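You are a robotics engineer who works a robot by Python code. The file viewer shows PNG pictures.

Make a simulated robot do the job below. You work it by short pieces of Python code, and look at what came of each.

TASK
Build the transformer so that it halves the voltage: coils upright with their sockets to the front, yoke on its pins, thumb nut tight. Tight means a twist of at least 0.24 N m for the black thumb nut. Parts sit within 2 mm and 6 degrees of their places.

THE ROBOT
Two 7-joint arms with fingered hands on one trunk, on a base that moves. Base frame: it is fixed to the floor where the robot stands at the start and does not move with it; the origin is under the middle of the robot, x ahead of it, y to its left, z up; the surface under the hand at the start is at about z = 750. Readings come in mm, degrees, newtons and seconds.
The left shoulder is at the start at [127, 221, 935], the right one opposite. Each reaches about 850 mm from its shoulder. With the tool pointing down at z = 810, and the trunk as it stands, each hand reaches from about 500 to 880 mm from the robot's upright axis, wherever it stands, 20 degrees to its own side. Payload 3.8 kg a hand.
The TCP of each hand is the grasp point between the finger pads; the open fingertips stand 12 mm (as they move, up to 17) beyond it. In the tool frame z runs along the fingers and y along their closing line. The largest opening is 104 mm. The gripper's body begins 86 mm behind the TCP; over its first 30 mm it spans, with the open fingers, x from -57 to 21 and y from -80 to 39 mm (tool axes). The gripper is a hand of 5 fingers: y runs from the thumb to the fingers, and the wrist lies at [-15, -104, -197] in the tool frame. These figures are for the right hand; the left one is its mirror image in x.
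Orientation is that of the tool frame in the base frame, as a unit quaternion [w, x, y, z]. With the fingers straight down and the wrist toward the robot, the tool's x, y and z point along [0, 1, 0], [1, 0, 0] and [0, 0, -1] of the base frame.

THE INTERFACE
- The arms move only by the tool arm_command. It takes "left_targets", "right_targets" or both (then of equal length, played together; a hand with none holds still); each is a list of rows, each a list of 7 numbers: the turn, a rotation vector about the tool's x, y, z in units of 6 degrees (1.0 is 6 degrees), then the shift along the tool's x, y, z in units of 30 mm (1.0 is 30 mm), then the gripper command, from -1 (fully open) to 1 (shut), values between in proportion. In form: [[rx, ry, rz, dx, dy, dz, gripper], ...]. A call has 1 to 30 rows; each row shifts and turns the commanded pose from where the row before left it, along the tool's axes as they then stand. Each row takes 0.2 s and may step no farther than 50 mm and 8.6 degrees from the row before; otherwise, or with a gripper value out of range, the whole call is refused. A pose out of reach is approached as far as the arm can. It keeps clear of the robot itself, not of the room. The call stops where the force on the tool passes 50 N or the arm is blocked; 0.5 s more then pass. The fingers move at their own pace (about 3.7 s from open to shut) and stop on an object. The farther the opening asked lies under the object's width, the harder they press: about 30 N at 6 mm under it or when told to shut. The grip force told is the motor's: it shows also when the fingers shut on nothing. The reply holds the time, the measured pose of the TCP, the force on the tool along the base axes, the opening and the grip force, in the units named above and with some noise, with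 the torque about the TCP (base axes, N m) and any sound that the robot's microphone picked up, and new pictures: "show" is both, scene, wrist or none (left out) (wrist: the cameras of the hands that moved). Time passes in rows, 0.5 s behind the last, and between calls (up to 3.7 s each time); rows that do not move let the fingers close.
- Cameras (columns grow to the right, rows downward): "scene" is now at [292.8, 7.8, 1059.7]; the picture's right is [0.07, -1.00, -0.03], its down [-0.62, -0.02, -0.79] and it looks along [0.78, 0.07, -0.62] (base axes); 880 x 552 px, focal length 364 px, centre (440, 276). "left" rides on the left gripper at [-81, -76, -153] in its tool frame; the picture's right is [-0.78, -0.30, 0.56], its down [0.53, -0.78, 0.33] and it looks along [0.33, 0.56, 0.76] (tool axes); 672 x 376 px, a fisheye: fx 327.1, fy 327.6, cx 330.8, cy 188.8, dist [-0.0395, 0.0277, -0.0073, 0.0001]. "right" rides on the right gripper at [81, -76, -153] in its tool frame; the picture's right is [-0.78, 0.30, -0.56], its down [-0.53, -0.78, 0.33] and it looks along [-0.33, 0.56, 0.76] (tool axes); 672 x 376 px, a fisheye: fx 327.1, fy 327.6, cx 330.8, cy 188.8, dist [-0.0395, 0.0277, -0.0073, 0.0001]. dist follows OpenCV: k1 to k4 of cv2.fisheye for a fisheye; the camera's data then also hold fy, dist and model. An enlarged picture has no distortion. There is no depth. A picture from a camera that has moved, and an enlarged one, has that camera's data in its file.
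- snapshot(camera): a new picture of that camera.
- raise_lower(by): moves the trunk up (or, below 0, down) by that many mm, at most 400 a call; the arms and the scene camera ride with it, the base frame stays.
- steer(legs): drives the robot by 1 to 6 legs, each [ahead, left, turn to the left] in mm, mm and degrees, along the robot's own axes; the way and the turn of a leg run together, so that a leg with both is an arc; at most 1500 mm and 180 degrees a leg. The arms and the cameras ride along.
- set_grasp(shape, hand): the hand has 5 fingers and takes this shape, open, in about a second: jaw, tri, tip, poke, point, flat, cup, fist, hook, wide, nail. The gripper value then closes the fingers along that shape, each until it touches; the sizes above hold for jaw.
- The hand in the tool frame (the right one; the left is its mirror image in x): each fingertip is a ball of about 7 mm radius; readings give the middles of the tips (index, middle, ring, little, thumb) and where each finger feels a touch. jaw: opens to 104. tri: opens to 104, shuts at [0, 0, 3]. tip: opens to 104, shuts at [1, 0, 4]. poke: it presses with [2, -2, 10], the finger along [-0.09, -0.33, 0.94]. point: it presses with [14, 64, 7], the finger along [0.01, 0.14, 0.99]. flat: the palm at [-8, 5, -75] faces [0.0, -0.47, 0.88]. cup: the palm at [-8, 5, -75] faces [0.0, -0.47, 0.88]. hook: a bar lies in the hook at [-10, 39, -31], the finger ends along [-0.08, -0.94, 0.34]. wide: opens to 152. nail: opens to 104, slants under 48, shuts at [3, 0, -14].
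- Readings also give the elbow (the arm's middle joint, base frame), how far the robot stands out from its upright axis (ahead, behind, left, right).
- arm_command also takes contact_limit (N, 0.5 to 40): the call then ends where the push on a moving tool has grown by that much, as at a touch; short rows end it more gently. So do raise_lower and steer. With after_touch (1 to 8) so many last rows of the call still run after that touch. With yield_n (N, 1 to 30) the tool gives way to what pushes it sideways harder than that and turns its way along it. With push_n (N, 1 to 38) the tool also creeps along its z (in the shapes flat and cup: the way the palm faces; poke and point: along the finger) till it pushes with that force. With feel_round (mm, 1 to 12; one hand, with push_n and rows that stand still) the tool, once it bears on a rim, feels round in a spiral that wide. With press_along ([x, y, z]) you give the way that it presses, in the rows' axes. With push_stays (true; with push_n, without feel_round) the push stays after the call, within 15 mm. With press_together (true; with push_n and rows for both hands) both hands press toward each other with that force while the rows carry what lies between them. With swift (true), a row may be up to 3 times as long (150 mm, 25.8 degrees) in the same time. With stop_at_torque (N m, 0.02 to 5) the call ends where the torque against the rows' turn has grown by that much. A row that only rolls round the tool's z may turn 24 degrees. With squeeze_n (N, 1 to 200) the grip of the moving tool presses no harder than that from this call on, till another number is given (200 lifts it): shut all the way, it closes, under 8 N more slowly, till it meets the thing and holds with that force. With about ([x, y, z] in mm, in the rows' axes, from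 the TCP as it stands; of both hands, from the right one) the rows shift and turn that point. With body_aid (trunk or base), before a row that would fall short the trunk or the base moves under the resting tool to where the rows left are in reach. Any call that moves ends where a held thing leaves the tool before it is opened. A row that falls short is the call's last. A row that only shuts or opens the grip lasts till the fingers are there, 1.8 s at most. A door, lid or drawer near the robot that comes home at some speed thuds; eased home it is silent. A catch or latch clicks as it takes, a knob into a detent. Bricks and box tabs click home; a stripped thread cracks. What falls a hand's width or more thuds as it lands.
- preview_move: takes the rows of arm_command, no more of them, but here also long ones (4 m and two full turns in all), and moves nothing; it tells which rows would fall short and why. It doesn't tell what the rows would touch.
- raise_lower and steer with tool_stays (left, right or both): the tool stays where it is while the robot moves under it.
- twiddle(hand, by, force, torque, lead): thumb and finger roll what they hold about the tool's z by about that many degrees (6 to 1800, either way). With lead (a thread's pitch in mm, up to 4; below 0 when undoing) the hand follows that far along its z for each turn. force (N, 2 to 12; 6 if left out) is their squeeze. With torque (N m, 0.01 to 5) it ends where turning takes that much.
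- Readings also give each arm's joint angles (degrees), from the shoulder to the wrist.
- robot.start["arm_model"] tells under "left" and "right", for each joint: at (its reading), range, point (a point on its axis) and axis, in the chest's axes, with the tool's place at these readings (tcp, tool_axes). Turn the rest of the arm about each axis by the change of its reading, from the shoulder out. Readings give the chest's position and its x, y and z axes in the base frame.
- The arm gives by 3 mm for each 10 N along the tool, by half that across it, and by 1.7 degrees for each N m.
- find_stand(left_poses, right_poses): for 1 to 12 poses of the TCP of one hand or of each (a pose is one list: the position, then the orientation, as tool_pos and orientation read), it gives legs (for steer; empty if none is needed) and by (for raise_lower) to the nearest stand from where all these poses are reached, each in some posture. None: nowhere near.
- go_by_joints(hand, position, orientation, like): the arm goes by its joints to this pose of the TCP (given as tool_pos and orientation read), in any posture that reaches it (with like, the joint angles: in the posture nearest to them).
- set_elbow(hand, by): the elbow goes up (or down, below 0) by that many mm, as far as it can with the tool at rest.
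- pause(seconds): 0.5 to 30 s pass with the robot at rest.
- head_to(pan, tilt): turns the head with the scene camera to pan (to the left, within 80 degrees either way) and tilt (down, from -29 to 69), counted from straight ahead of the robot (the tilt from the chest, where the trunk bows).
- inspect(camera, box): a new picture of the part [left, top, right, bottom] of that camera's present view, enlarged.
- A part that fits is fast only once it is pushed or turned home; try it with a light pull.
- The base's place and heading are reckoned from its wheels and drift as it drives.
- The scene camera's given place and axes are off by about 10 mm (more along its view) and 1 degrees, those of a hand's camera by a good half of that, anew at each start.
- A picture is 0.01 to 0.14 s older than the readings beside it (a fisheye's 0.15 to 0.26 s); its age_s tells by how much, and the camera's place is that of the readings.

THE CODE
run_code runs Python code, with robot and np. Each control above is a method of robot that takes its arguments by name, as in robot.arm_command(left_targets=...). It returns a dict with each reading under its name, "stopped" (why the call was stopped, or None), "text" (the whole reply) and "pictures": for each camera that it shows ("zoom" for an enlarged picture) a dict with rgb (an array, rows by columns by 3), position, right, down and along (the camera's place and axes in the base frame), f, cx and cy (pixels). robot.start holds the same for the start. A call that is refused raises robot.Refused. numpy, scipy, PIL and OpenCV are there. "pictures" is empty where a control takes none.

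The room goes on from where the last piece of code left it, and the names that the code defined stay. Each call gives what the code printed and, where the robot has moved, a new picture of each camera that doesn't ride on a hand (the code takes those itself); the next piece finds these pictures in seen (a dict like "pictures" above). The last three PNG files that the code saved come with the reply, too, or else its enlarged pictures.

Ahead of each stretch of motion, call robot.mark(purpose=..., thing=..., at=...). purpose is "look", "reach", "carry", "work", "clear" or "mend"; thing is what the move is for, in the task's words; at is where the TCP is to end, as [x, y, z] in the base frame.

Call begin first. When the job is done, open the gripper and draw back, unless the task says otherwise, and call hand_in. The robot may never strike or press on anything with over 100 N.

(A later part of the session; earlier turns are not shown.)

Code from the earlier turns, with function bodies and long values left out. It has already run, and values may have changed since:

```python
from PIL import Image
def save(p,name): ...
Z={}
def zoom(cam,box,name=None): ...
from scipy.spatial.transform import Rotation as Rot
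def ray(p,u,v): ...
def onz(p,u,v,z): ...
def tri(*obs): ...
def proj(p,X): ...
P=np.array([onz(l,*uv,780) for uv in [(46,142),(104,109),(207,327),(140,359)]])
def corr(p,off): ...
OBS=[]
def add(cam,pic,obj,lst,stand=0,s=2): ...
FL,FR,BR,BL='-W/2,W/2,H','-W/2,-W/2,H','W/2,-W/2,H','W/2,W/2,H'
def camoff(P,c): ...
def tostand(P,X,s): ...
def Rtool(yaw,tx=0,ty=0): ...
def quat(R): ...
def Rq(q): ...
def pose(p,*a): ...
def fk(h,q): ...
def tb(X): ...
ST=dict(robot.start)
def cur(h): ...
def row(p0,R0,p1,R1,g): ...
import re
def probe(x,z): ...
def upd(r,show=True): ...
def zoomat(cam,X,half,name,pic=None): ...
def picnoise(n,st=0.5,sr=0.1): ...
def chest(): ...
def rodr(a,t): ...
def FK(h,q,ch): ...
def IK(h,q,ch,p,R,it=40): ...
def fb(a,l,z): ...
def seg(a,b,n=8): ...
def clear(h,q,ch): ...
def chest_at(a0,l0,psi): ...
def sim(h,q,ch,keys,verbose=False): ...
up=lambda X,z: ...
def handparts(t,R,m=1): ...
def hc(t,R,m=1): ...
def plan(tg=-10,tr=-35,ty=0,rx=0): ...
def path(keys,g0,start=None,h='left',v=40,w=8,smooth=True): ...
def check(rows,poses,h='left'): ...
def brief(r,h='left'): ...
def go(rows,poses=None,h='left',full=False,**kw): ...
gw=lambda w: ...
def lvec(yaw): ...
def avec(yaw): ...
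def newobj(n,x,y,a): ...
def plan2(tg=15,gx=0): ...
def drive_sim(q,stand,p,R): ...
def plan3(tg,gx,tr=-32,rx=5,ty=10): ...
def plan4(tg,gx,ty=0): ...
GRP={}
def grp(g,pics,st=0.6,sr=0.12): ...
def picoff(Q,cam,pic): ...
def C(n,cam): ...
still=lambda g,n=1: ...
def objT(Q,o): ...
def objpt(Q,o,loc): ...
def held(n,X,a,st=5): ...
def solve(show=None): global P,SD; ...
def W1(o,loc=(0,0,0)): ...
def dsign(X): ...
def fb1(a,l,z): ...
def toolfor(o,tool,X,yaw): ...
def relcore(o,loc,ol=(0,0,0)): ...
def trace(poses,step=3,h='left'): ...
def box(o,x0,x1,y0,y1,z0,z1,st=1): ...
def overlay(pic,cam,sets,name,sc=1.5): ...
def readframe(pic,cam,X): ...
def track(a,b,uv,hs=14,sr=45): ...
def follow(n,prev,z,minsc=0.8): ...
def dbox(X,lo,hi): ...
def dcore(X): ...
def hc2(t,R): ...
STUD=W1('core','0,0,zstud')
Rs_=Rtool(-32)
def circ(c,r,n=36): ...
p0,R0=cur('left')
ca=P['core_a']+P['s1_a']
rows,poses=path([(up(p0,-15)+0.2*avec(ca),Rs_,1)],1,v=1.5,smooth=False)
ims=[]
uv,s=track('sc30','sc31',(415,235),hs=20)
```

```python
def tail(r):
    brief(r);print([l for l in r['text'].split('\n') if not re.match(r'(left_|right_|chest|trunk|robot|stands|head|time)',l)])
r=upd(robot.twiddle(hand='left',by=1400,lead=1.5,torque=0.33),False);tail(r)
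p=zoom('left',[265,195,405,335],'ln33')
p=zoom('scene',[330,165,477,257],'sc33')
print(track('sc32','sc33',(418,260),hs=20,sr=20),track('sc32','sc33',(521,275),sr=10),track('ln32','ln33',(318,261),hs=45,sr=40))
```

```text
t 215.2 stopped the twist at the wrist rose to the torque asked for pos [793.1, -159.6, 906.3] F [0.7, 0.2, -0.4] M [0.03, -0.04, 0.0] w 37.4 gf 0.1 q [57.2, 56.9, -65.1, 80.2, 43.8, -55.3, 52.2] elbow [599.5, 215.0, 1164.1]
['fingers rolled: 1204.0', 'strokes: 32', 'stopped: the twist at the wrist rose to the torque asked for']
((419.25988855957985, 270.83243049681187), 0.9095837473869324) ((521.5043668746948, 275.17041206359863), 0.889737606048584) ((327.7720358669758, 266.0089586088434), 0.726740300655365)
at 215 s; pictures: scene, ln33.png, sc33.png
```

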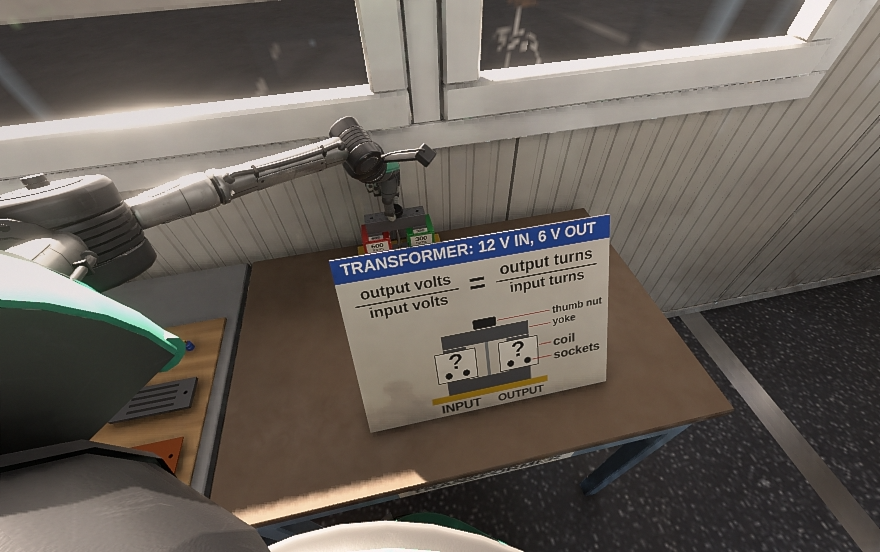

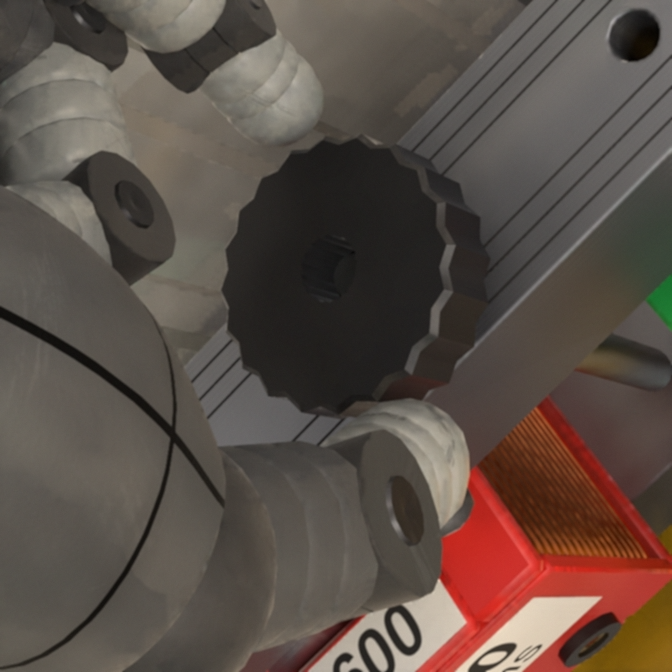

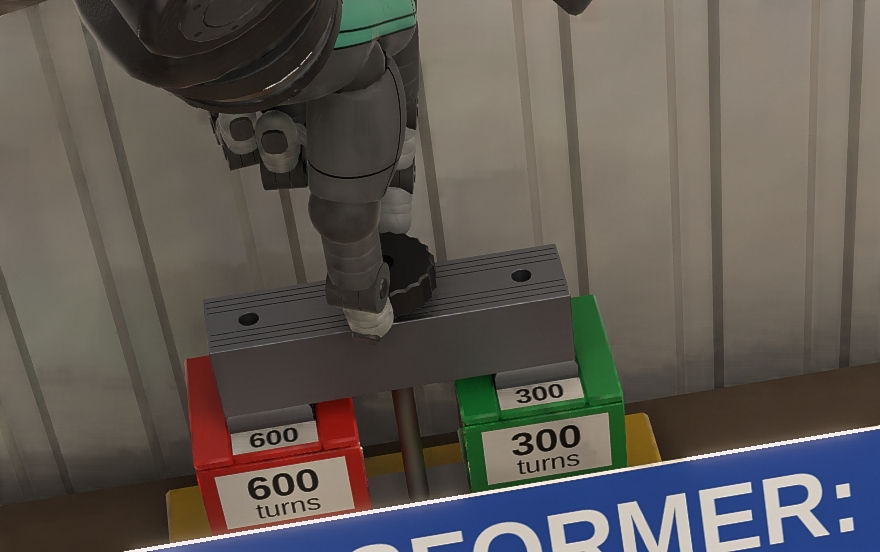

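```python
robot.mark(purpose='work',thing='thumb nut',at=cur('left')[0].tolist())
r=go([[0,0,0,0.3/30,-1.0/30,0.8/30,gw(37)],[0,0,0,0,0,0,1.0]],squeeze_n=25);print(ST.get('left_touch'))
m0=ST['left_moment'][2];y0=cur('left')[1]
r=go([[0,0,0.6/6,0,0,0,1.0] for _ in range(25)],stop_at_torque=float(np.clip(0.30-m0,0.2,0.36)),squeeze_n=25);tail(r)
print(np.degrees(Rot.from_matrix(y0.T@cur('left')[1]).as_rotvec()),ST.get('left_touch'))
p=zoom('left',[265,195,405,335],'ln34')
p=zoom('scene',[330,165,477,257],'sc34')
```

```text
t 216.5 stopped None pos [792.3, -158.7, 907.4] F [1.0, 2.6, 0.7] M [0.01, -0.03, 0.06] w 26.4 gf 17.5 q [57.0, 57.0, -65.1, 80.3, 43.6, -55.3, 52.5] elbow [594.8, 213.7, 1161.1]
[[-1.9, 17.5, 4.2], None, None, None, [-1.0, -18.5, 3.1]]
t 225.5 stopped None pos [792.0, -159.0, 907.5] F [0.2, 0.6, 0.1] M [-0.03, -0.04, 0.25] w 23.9 gf 24.3 q [56.7, 59.0, -64.8, 78.5, 55.1, -47.0, 31.6] elbow [598.0, 224.5, 1165.6]
t 225.5 stopped None pos [792.0, -159.0, 907.5] F [0.2, 0.6, 0.1] M [-0.03, -0.04, 0.25] w 23.9 gf 24.3 q [56.7, 59.0, -64.8, 78.5, 55.1, -47.0, 31.6] elbow [598.0, 224.5, 1165.6]
["left joints allow a turn about the tool's z of: [70.0, -100.0]"]
[-0.1 -0.2 14.8] [[1.4, 16.6, 4.5], None, None, None, [-0.3, -17.3, 3.2]]
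at 226 s; pictures: scene, ln34.png, sc34.png
```

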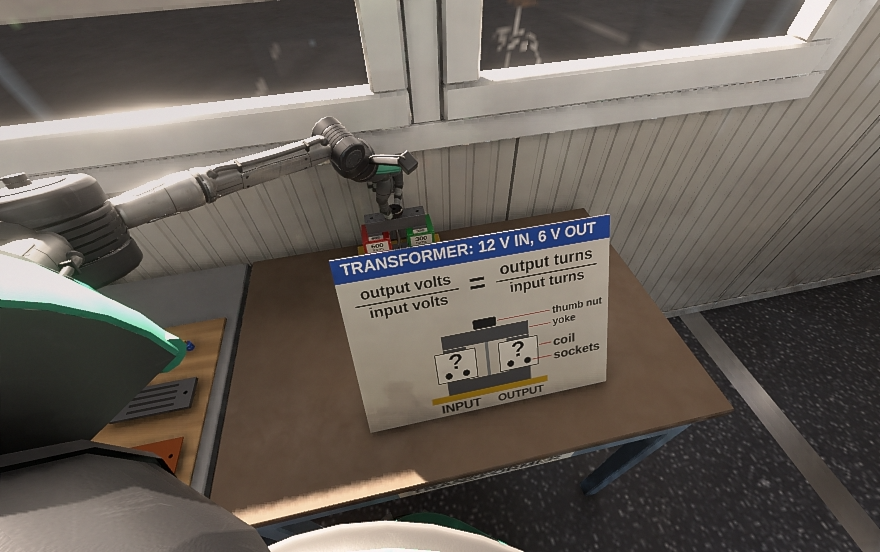

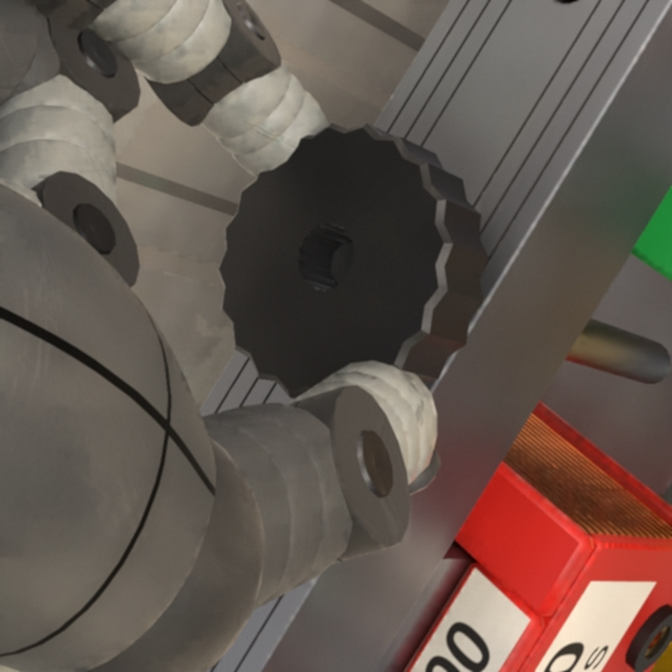

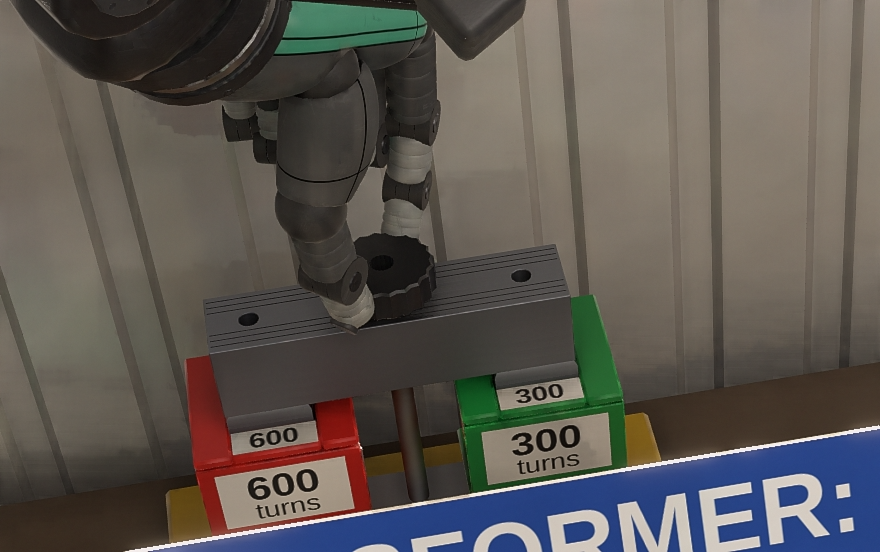

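```python
def crops(names,box,k=8):
    return np.hstack([np.array(Image.fromarray(Z[n]['rgb']).crop(box).resize(((box[2]-box[0])*k,(box[3]-box[1])*k),Image.BICUBIC).point(lambda v:min(255,int(330*(v/255)**0.6)))) for n in names])
Image.fromarray(crops(['sc33','sc34'],(370,225,450,325),7)).save('cmp.png')
for i in range(3): print(robot.snapshot(camera='left').get('left_moment'))
```

```text
None
None
None
at 226 s; pictures: cmp.png
```

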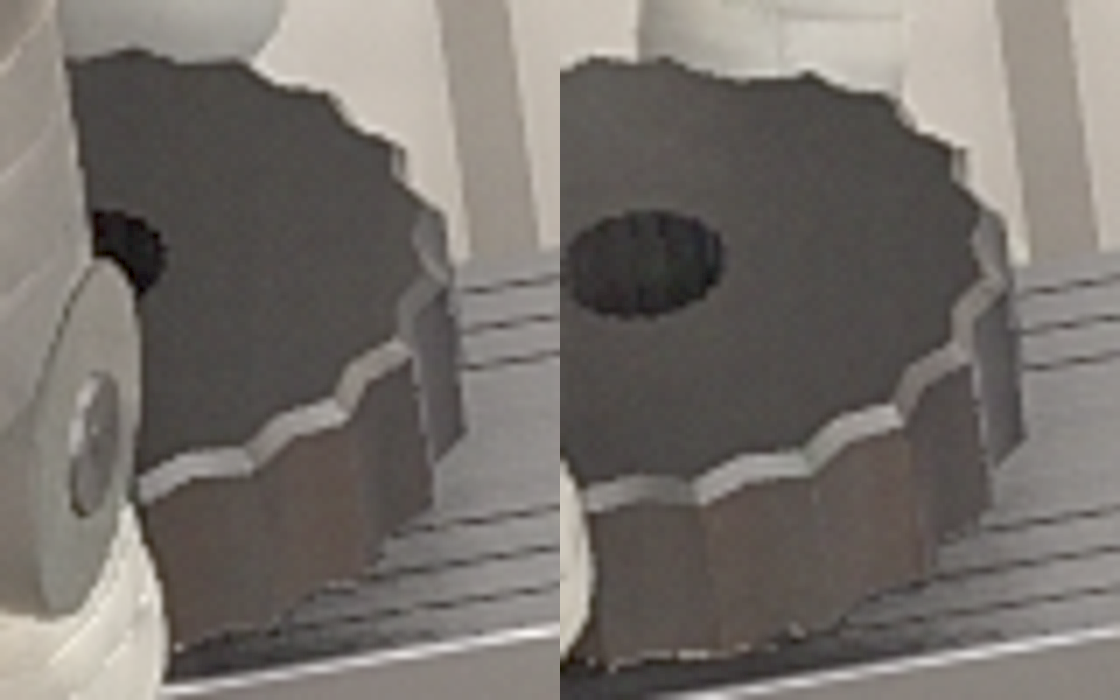

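```python
r=go([[0,0,0.7/6,0,0,0,1.0] for _ in range(10)],stop_at_torque=0.07,squeeze_n=25);tail(r)
print(np.degrees(Rot.from_matrix(y0.T@cur('left')[1]).as_rotvec()),ST.get('left_touch'))
p=zoom('scene',[330,165,477,257],'sc35')
Image.fromarray(crops(['sc33','sc35'],(370,225,450,325),7)).save('cmp.png')
```

```text
t 229.3 stopped stopped in row 10 (left hand): the torque grew by the amount asked; the commanded pose is now the measured one pos [792.5, -158.9, 907.6] F [-1.2, 0.8, 0.1] M [0.01, 0.01, 0.33] w 24.4 gf 25.5 q [56.8, 59.2, -64.4, 76.7, 61.4, -44.8, 20.9] elbow [597.8, 222.9, 1166.2]
t 229.3 stopped stopped in row 10 (left hand): the torque grew by the amount asked; the commanded pose is now the measured one pos [792.5, -158.9, 907.6] F [-1.2, 0.8, 0.1] M [0.01, 0.01, 0.33] w 24.4 gf 25.5 q [56.8, 59.2, -64.4, 76.7, 61.4, -44.8, 20.9] elbow [597.8, 222.9, 1166.2]
["left joints allow a turn about the tool's z of: [60.0, -110.0]", 'stopped in row 10 (left hand): the torque grew by the amount asked; the commanded pose is now the measured one']
[-0.  -0.  20.9] [[0.3, 17.3, 3.5], None, None, None, [-1.0, -16.3, 2.9]]
at 229 s; pictures: scene, sc35.png, cmp.png
```

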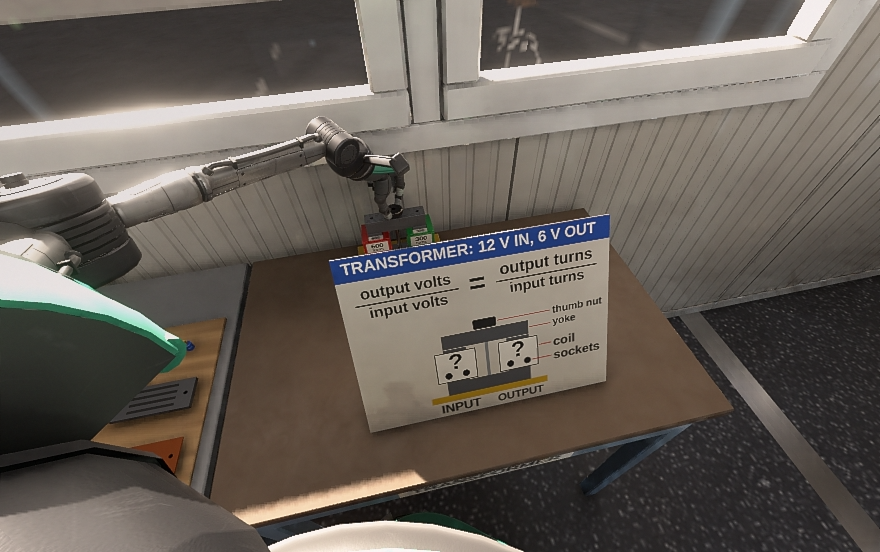

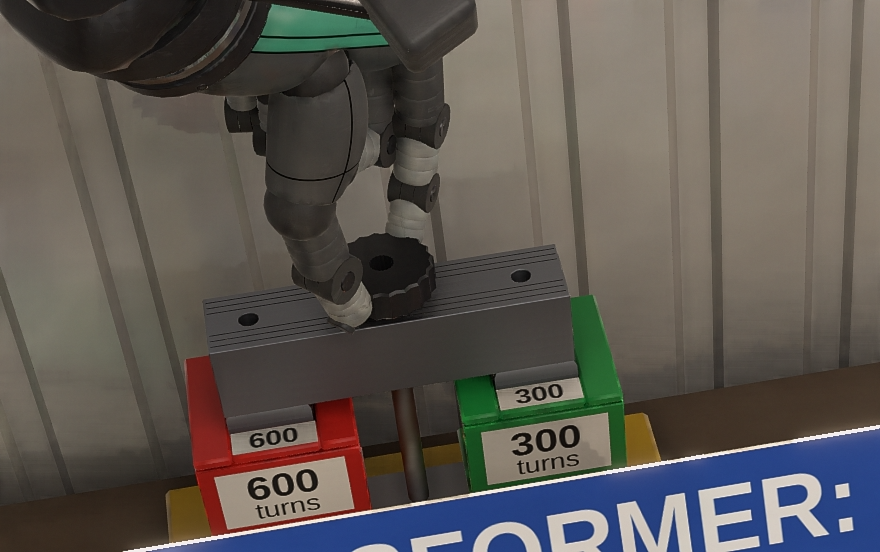

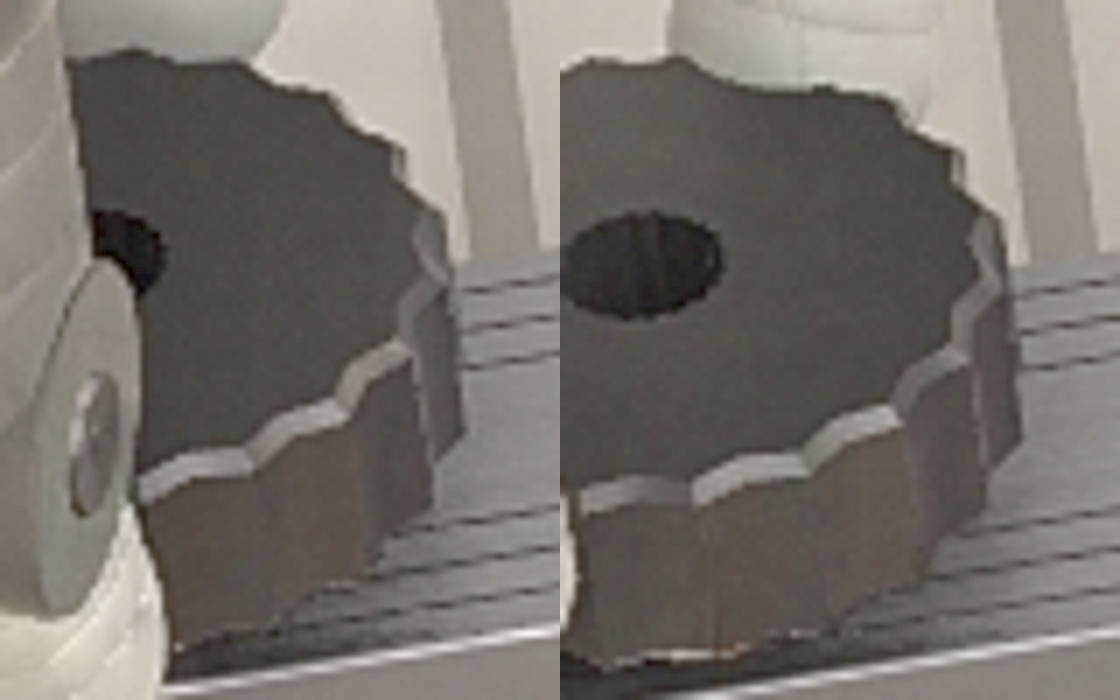

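```python
p0,R0=cur('left');pe=fb1(700,215,1000)
rows,poses=path([(up(p0,40),R0,gw(70)),(pe,R0,-1)],gw(62),v=24);check(rows,poses)
robot.mark(purpose='clear',thing='thumb nut',at=pe.tolist())
r=go(still(gw(62))+rows,poses);tail(r)
Z['l36']=robot.snapshot(camera='left')['pictures']['left'];save(Z['l36'],'l36.png')
p=zoomat('left',W1('core',(0,0,80)),100,'lc36',Z['l36'])
p=zoom('scene',[330,165,477,257],'sc36')
```

```text
10 rows; sign clearance (82, 'thumb') q [ 53.  99. -63. 115.  73. -41.  27.] | every row is in reach
left fingertips at the last pose, as now bent (base frame): [[743.0, -24.0, 995.0], [736.0, 1.0, 1058.0], [749.0, 11.0, 1064.0], [758.0, 19.0, 1070.0], [718.0, 11.0, 995.0]]
t 233.0 stopped None pos [732.0, -6.0, 998.3] F [-0.6, -0.4, 0.1] M [-0.01, -0.01, 0.02] w 98.0 gf 0.0 q [50.0, 98.9, -61.7, 115.1, 73.2, -40.1, 26.4] elbow [555.8, 380.2, 1282.1]
t 233.0 stopped None pos [732.0, -6.0, 998.3] F [-0.6, -0.4, 0.1] M [-0.01, -0.01, 0.02] w 98.0 gf 0.0 q [50.0, 98.9, -61.7, 115.1, 73.2, -40.1, 26.4] elbow [555.8, 380.2, 1282.1]
["left joints allow a turn about the tool's z of: [180.0, -150.0]"]
at 233 s; pictures: scene, l36.png, lc36.png, sc36.png
```

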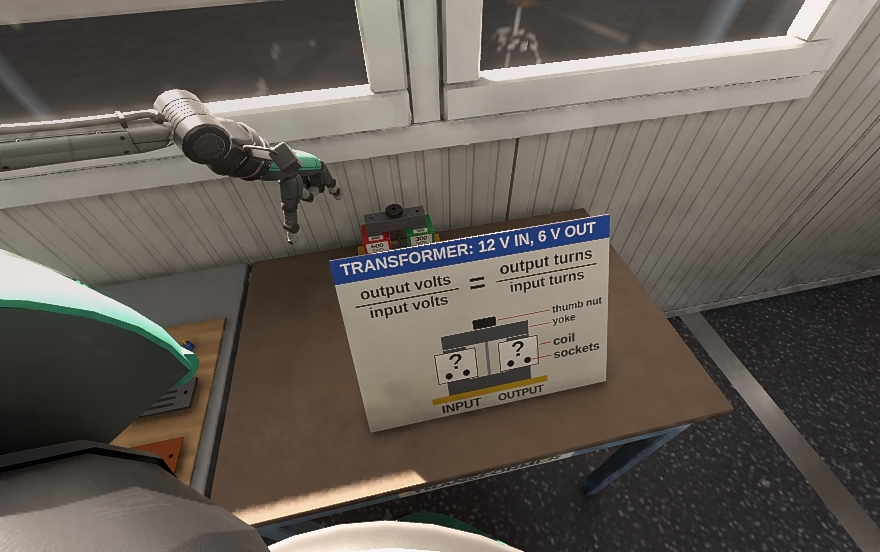

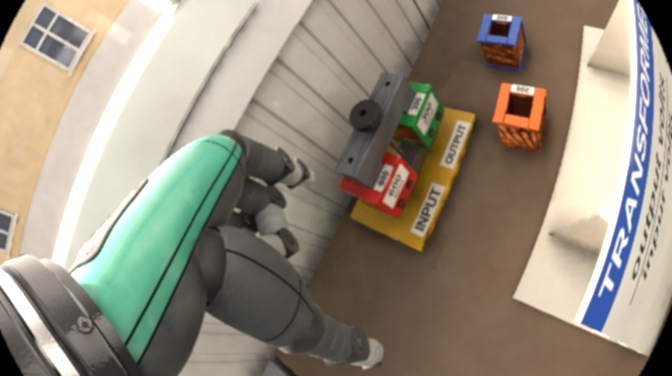

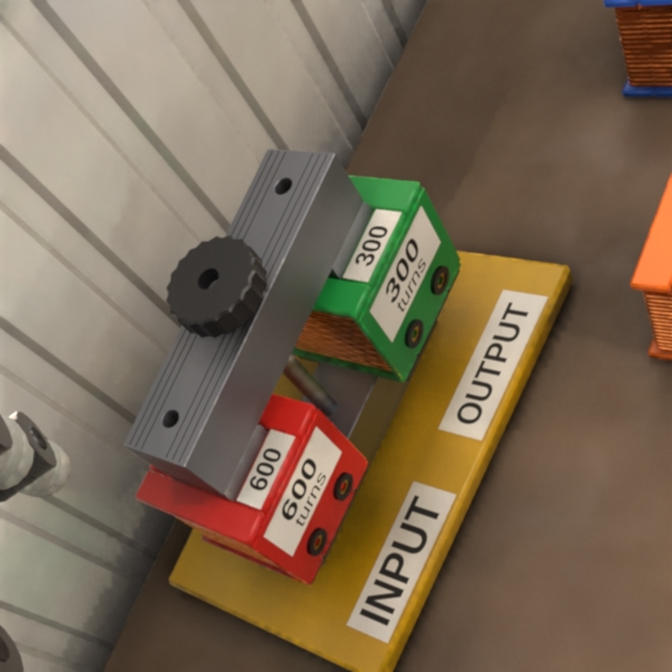

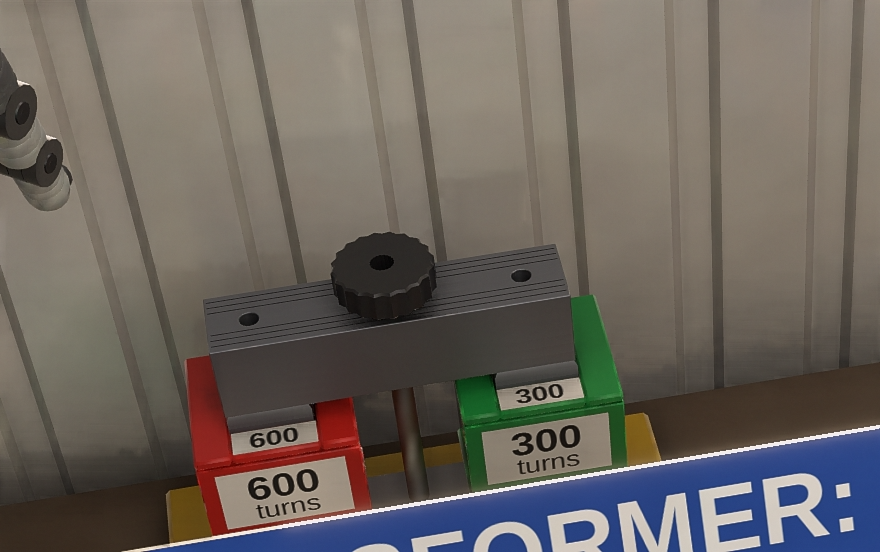

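```python
GRP['sc36']='S30';a,b=C('lc36','left'),C('sc36','scene')
n=tri((a,208.5,278),(b,381.5,262.5))[0];hl=tri((a,171,418),(b,248.5,319.3))[0];hr=tri((a,283.5,186),(b,521,275.5))[0]
print('nut top over yoke top',n-(hl+hr)/2,'nut height',P['nH'],'holes',hl-W1('core','0,sp,zleg+yH'),hr-W1('core','0,-sp,zleg+yH'))
l=corr(Z['l36'],camoff(P,'left'))
print('orange',onz(l,520,104,809),tostand(P,onz(C('rc1','right'),386,549,809),1),'blue',onz(l,500,29,809),tostand(P,onz(C('b','right'),530,562,809),1))
print('sign foot',onz(l,514,296,754),tostand(P,onz(C('lr3','left'),342,260,754),1))
Image.fromarray(crops(['sc35','sc36'],(370,225,450,325),7)).save('cmp.png')
```

```text
nut top over yoke top [-0.2 -0.6 15.4] nut height 14.505023589202626 holes [ 3.6 -0.1 -3. ] [ 3.1 -0.7 -2.2]
orange [ 638.8 -217.3  809. ] [ 637.8 -215.6  809. ] blue [ 654.3 -348.2  809. ] [ 653.5 -349.9  809. ]
sign foot [640.3  -1.6 754. ] [641.6  -0.6 754. ]
at 233 s; pictures: cmp.png
```

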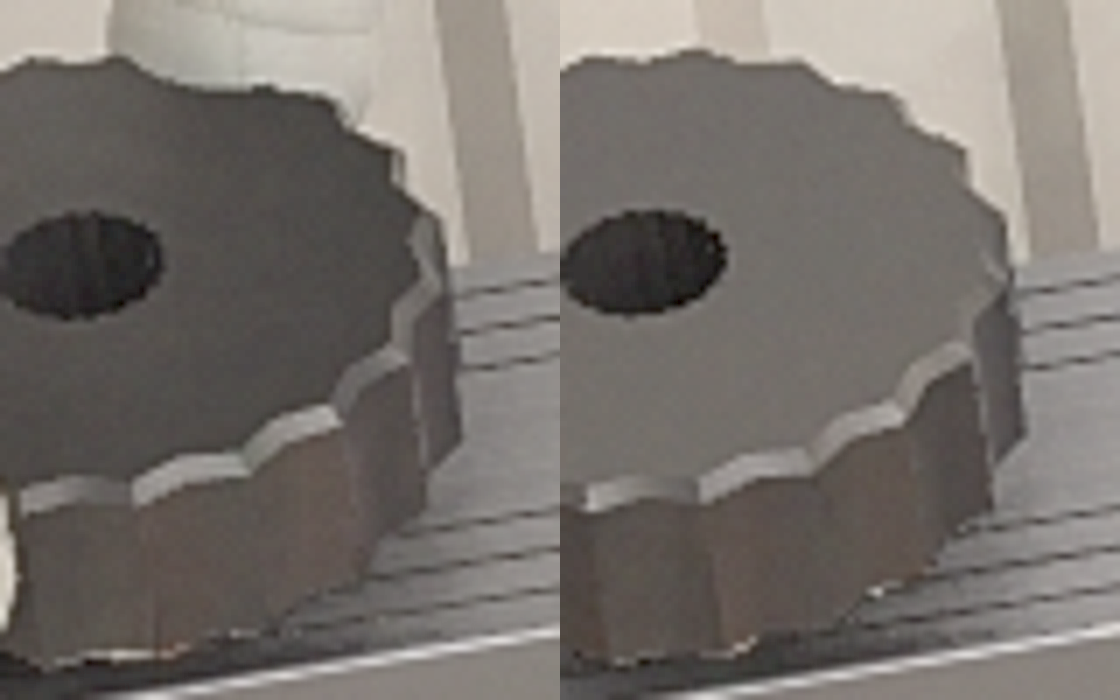

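```python
grp('L36',['lc36'],1.5,0.2);held('y36',[791,-160,861],-18,2);held('r36',[805,-114,795],-18,2);held('g36',[776,-205,795],-18,2)
add('left','lc36','core',[('-pf,-pl,zp',(570,265)),('pb,pl,zp',(168,581))],stand=1,s=1.2)
add('left','lc36','y36',[('0,sp,yH',(171,418)),('0,-sp,yH',(283.5,186)),('yW/2,-yL/2,yH',(268,149)),('-yW/2,-yL/2,yH',(336,154)),('yW/2,yL/2,yH',(124,445)),('-yW/2,yL/2,yH',(185,470)),('-yW/2,yL/2,0',(225,496))],s=1.5)
add('scene','sc36','y36',[(o[4],track('sc30','sc36',o[5],sr=6)[0]) for o in OBS if o[1]=='sc30' and o[3]=='y30'],s=1.2)
add('left','lc36','r36',[(BL,(136,497)),(FL,(250,546)),(FR,(312,405)),('-W/2,W/2,0',(312,585))],s=2);add('scene','sc36','r36',[(BL,(186,360)),(FL,(194,462))],s=2)
add('left','lc36','g36',[(FR,(419,181)),(FL,(361,313)),('-W/2,W/2,0',(406,382)),('-W/2,-W/2,0',(462,264))],s=2);add('scene','sc36','g36',[(BR,(594,294)),(FR,(624,396)),(FL,(461,421))],s=2)
solve()
print('yoke',relcore('y36','0,0,zleg'),'\nred',relcore('r36','0,sp,zsh'),'\ngreen',relcore('g36','0,-sp,zsh'))
```

```text
rms 0.637804074023845
yoke (array([ 0.1,  0.7, -0.1]), np.float64(0.18), np.float64(0.49), np.float64(-0.13)) 
red (array([-1.3, -1.1,  1.1]), np.float64(-0.41), np.float64(0.82), np.float64(-0.58)) 
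green (array([-0.8,  1.1,  1.6]), np.float64(0.41), np.float64(-0.32), np.float64(0.74))
at 233 s; pictures: none, as the robot has not moved
```

Request:
hand_in()

```text
Handed in.
```

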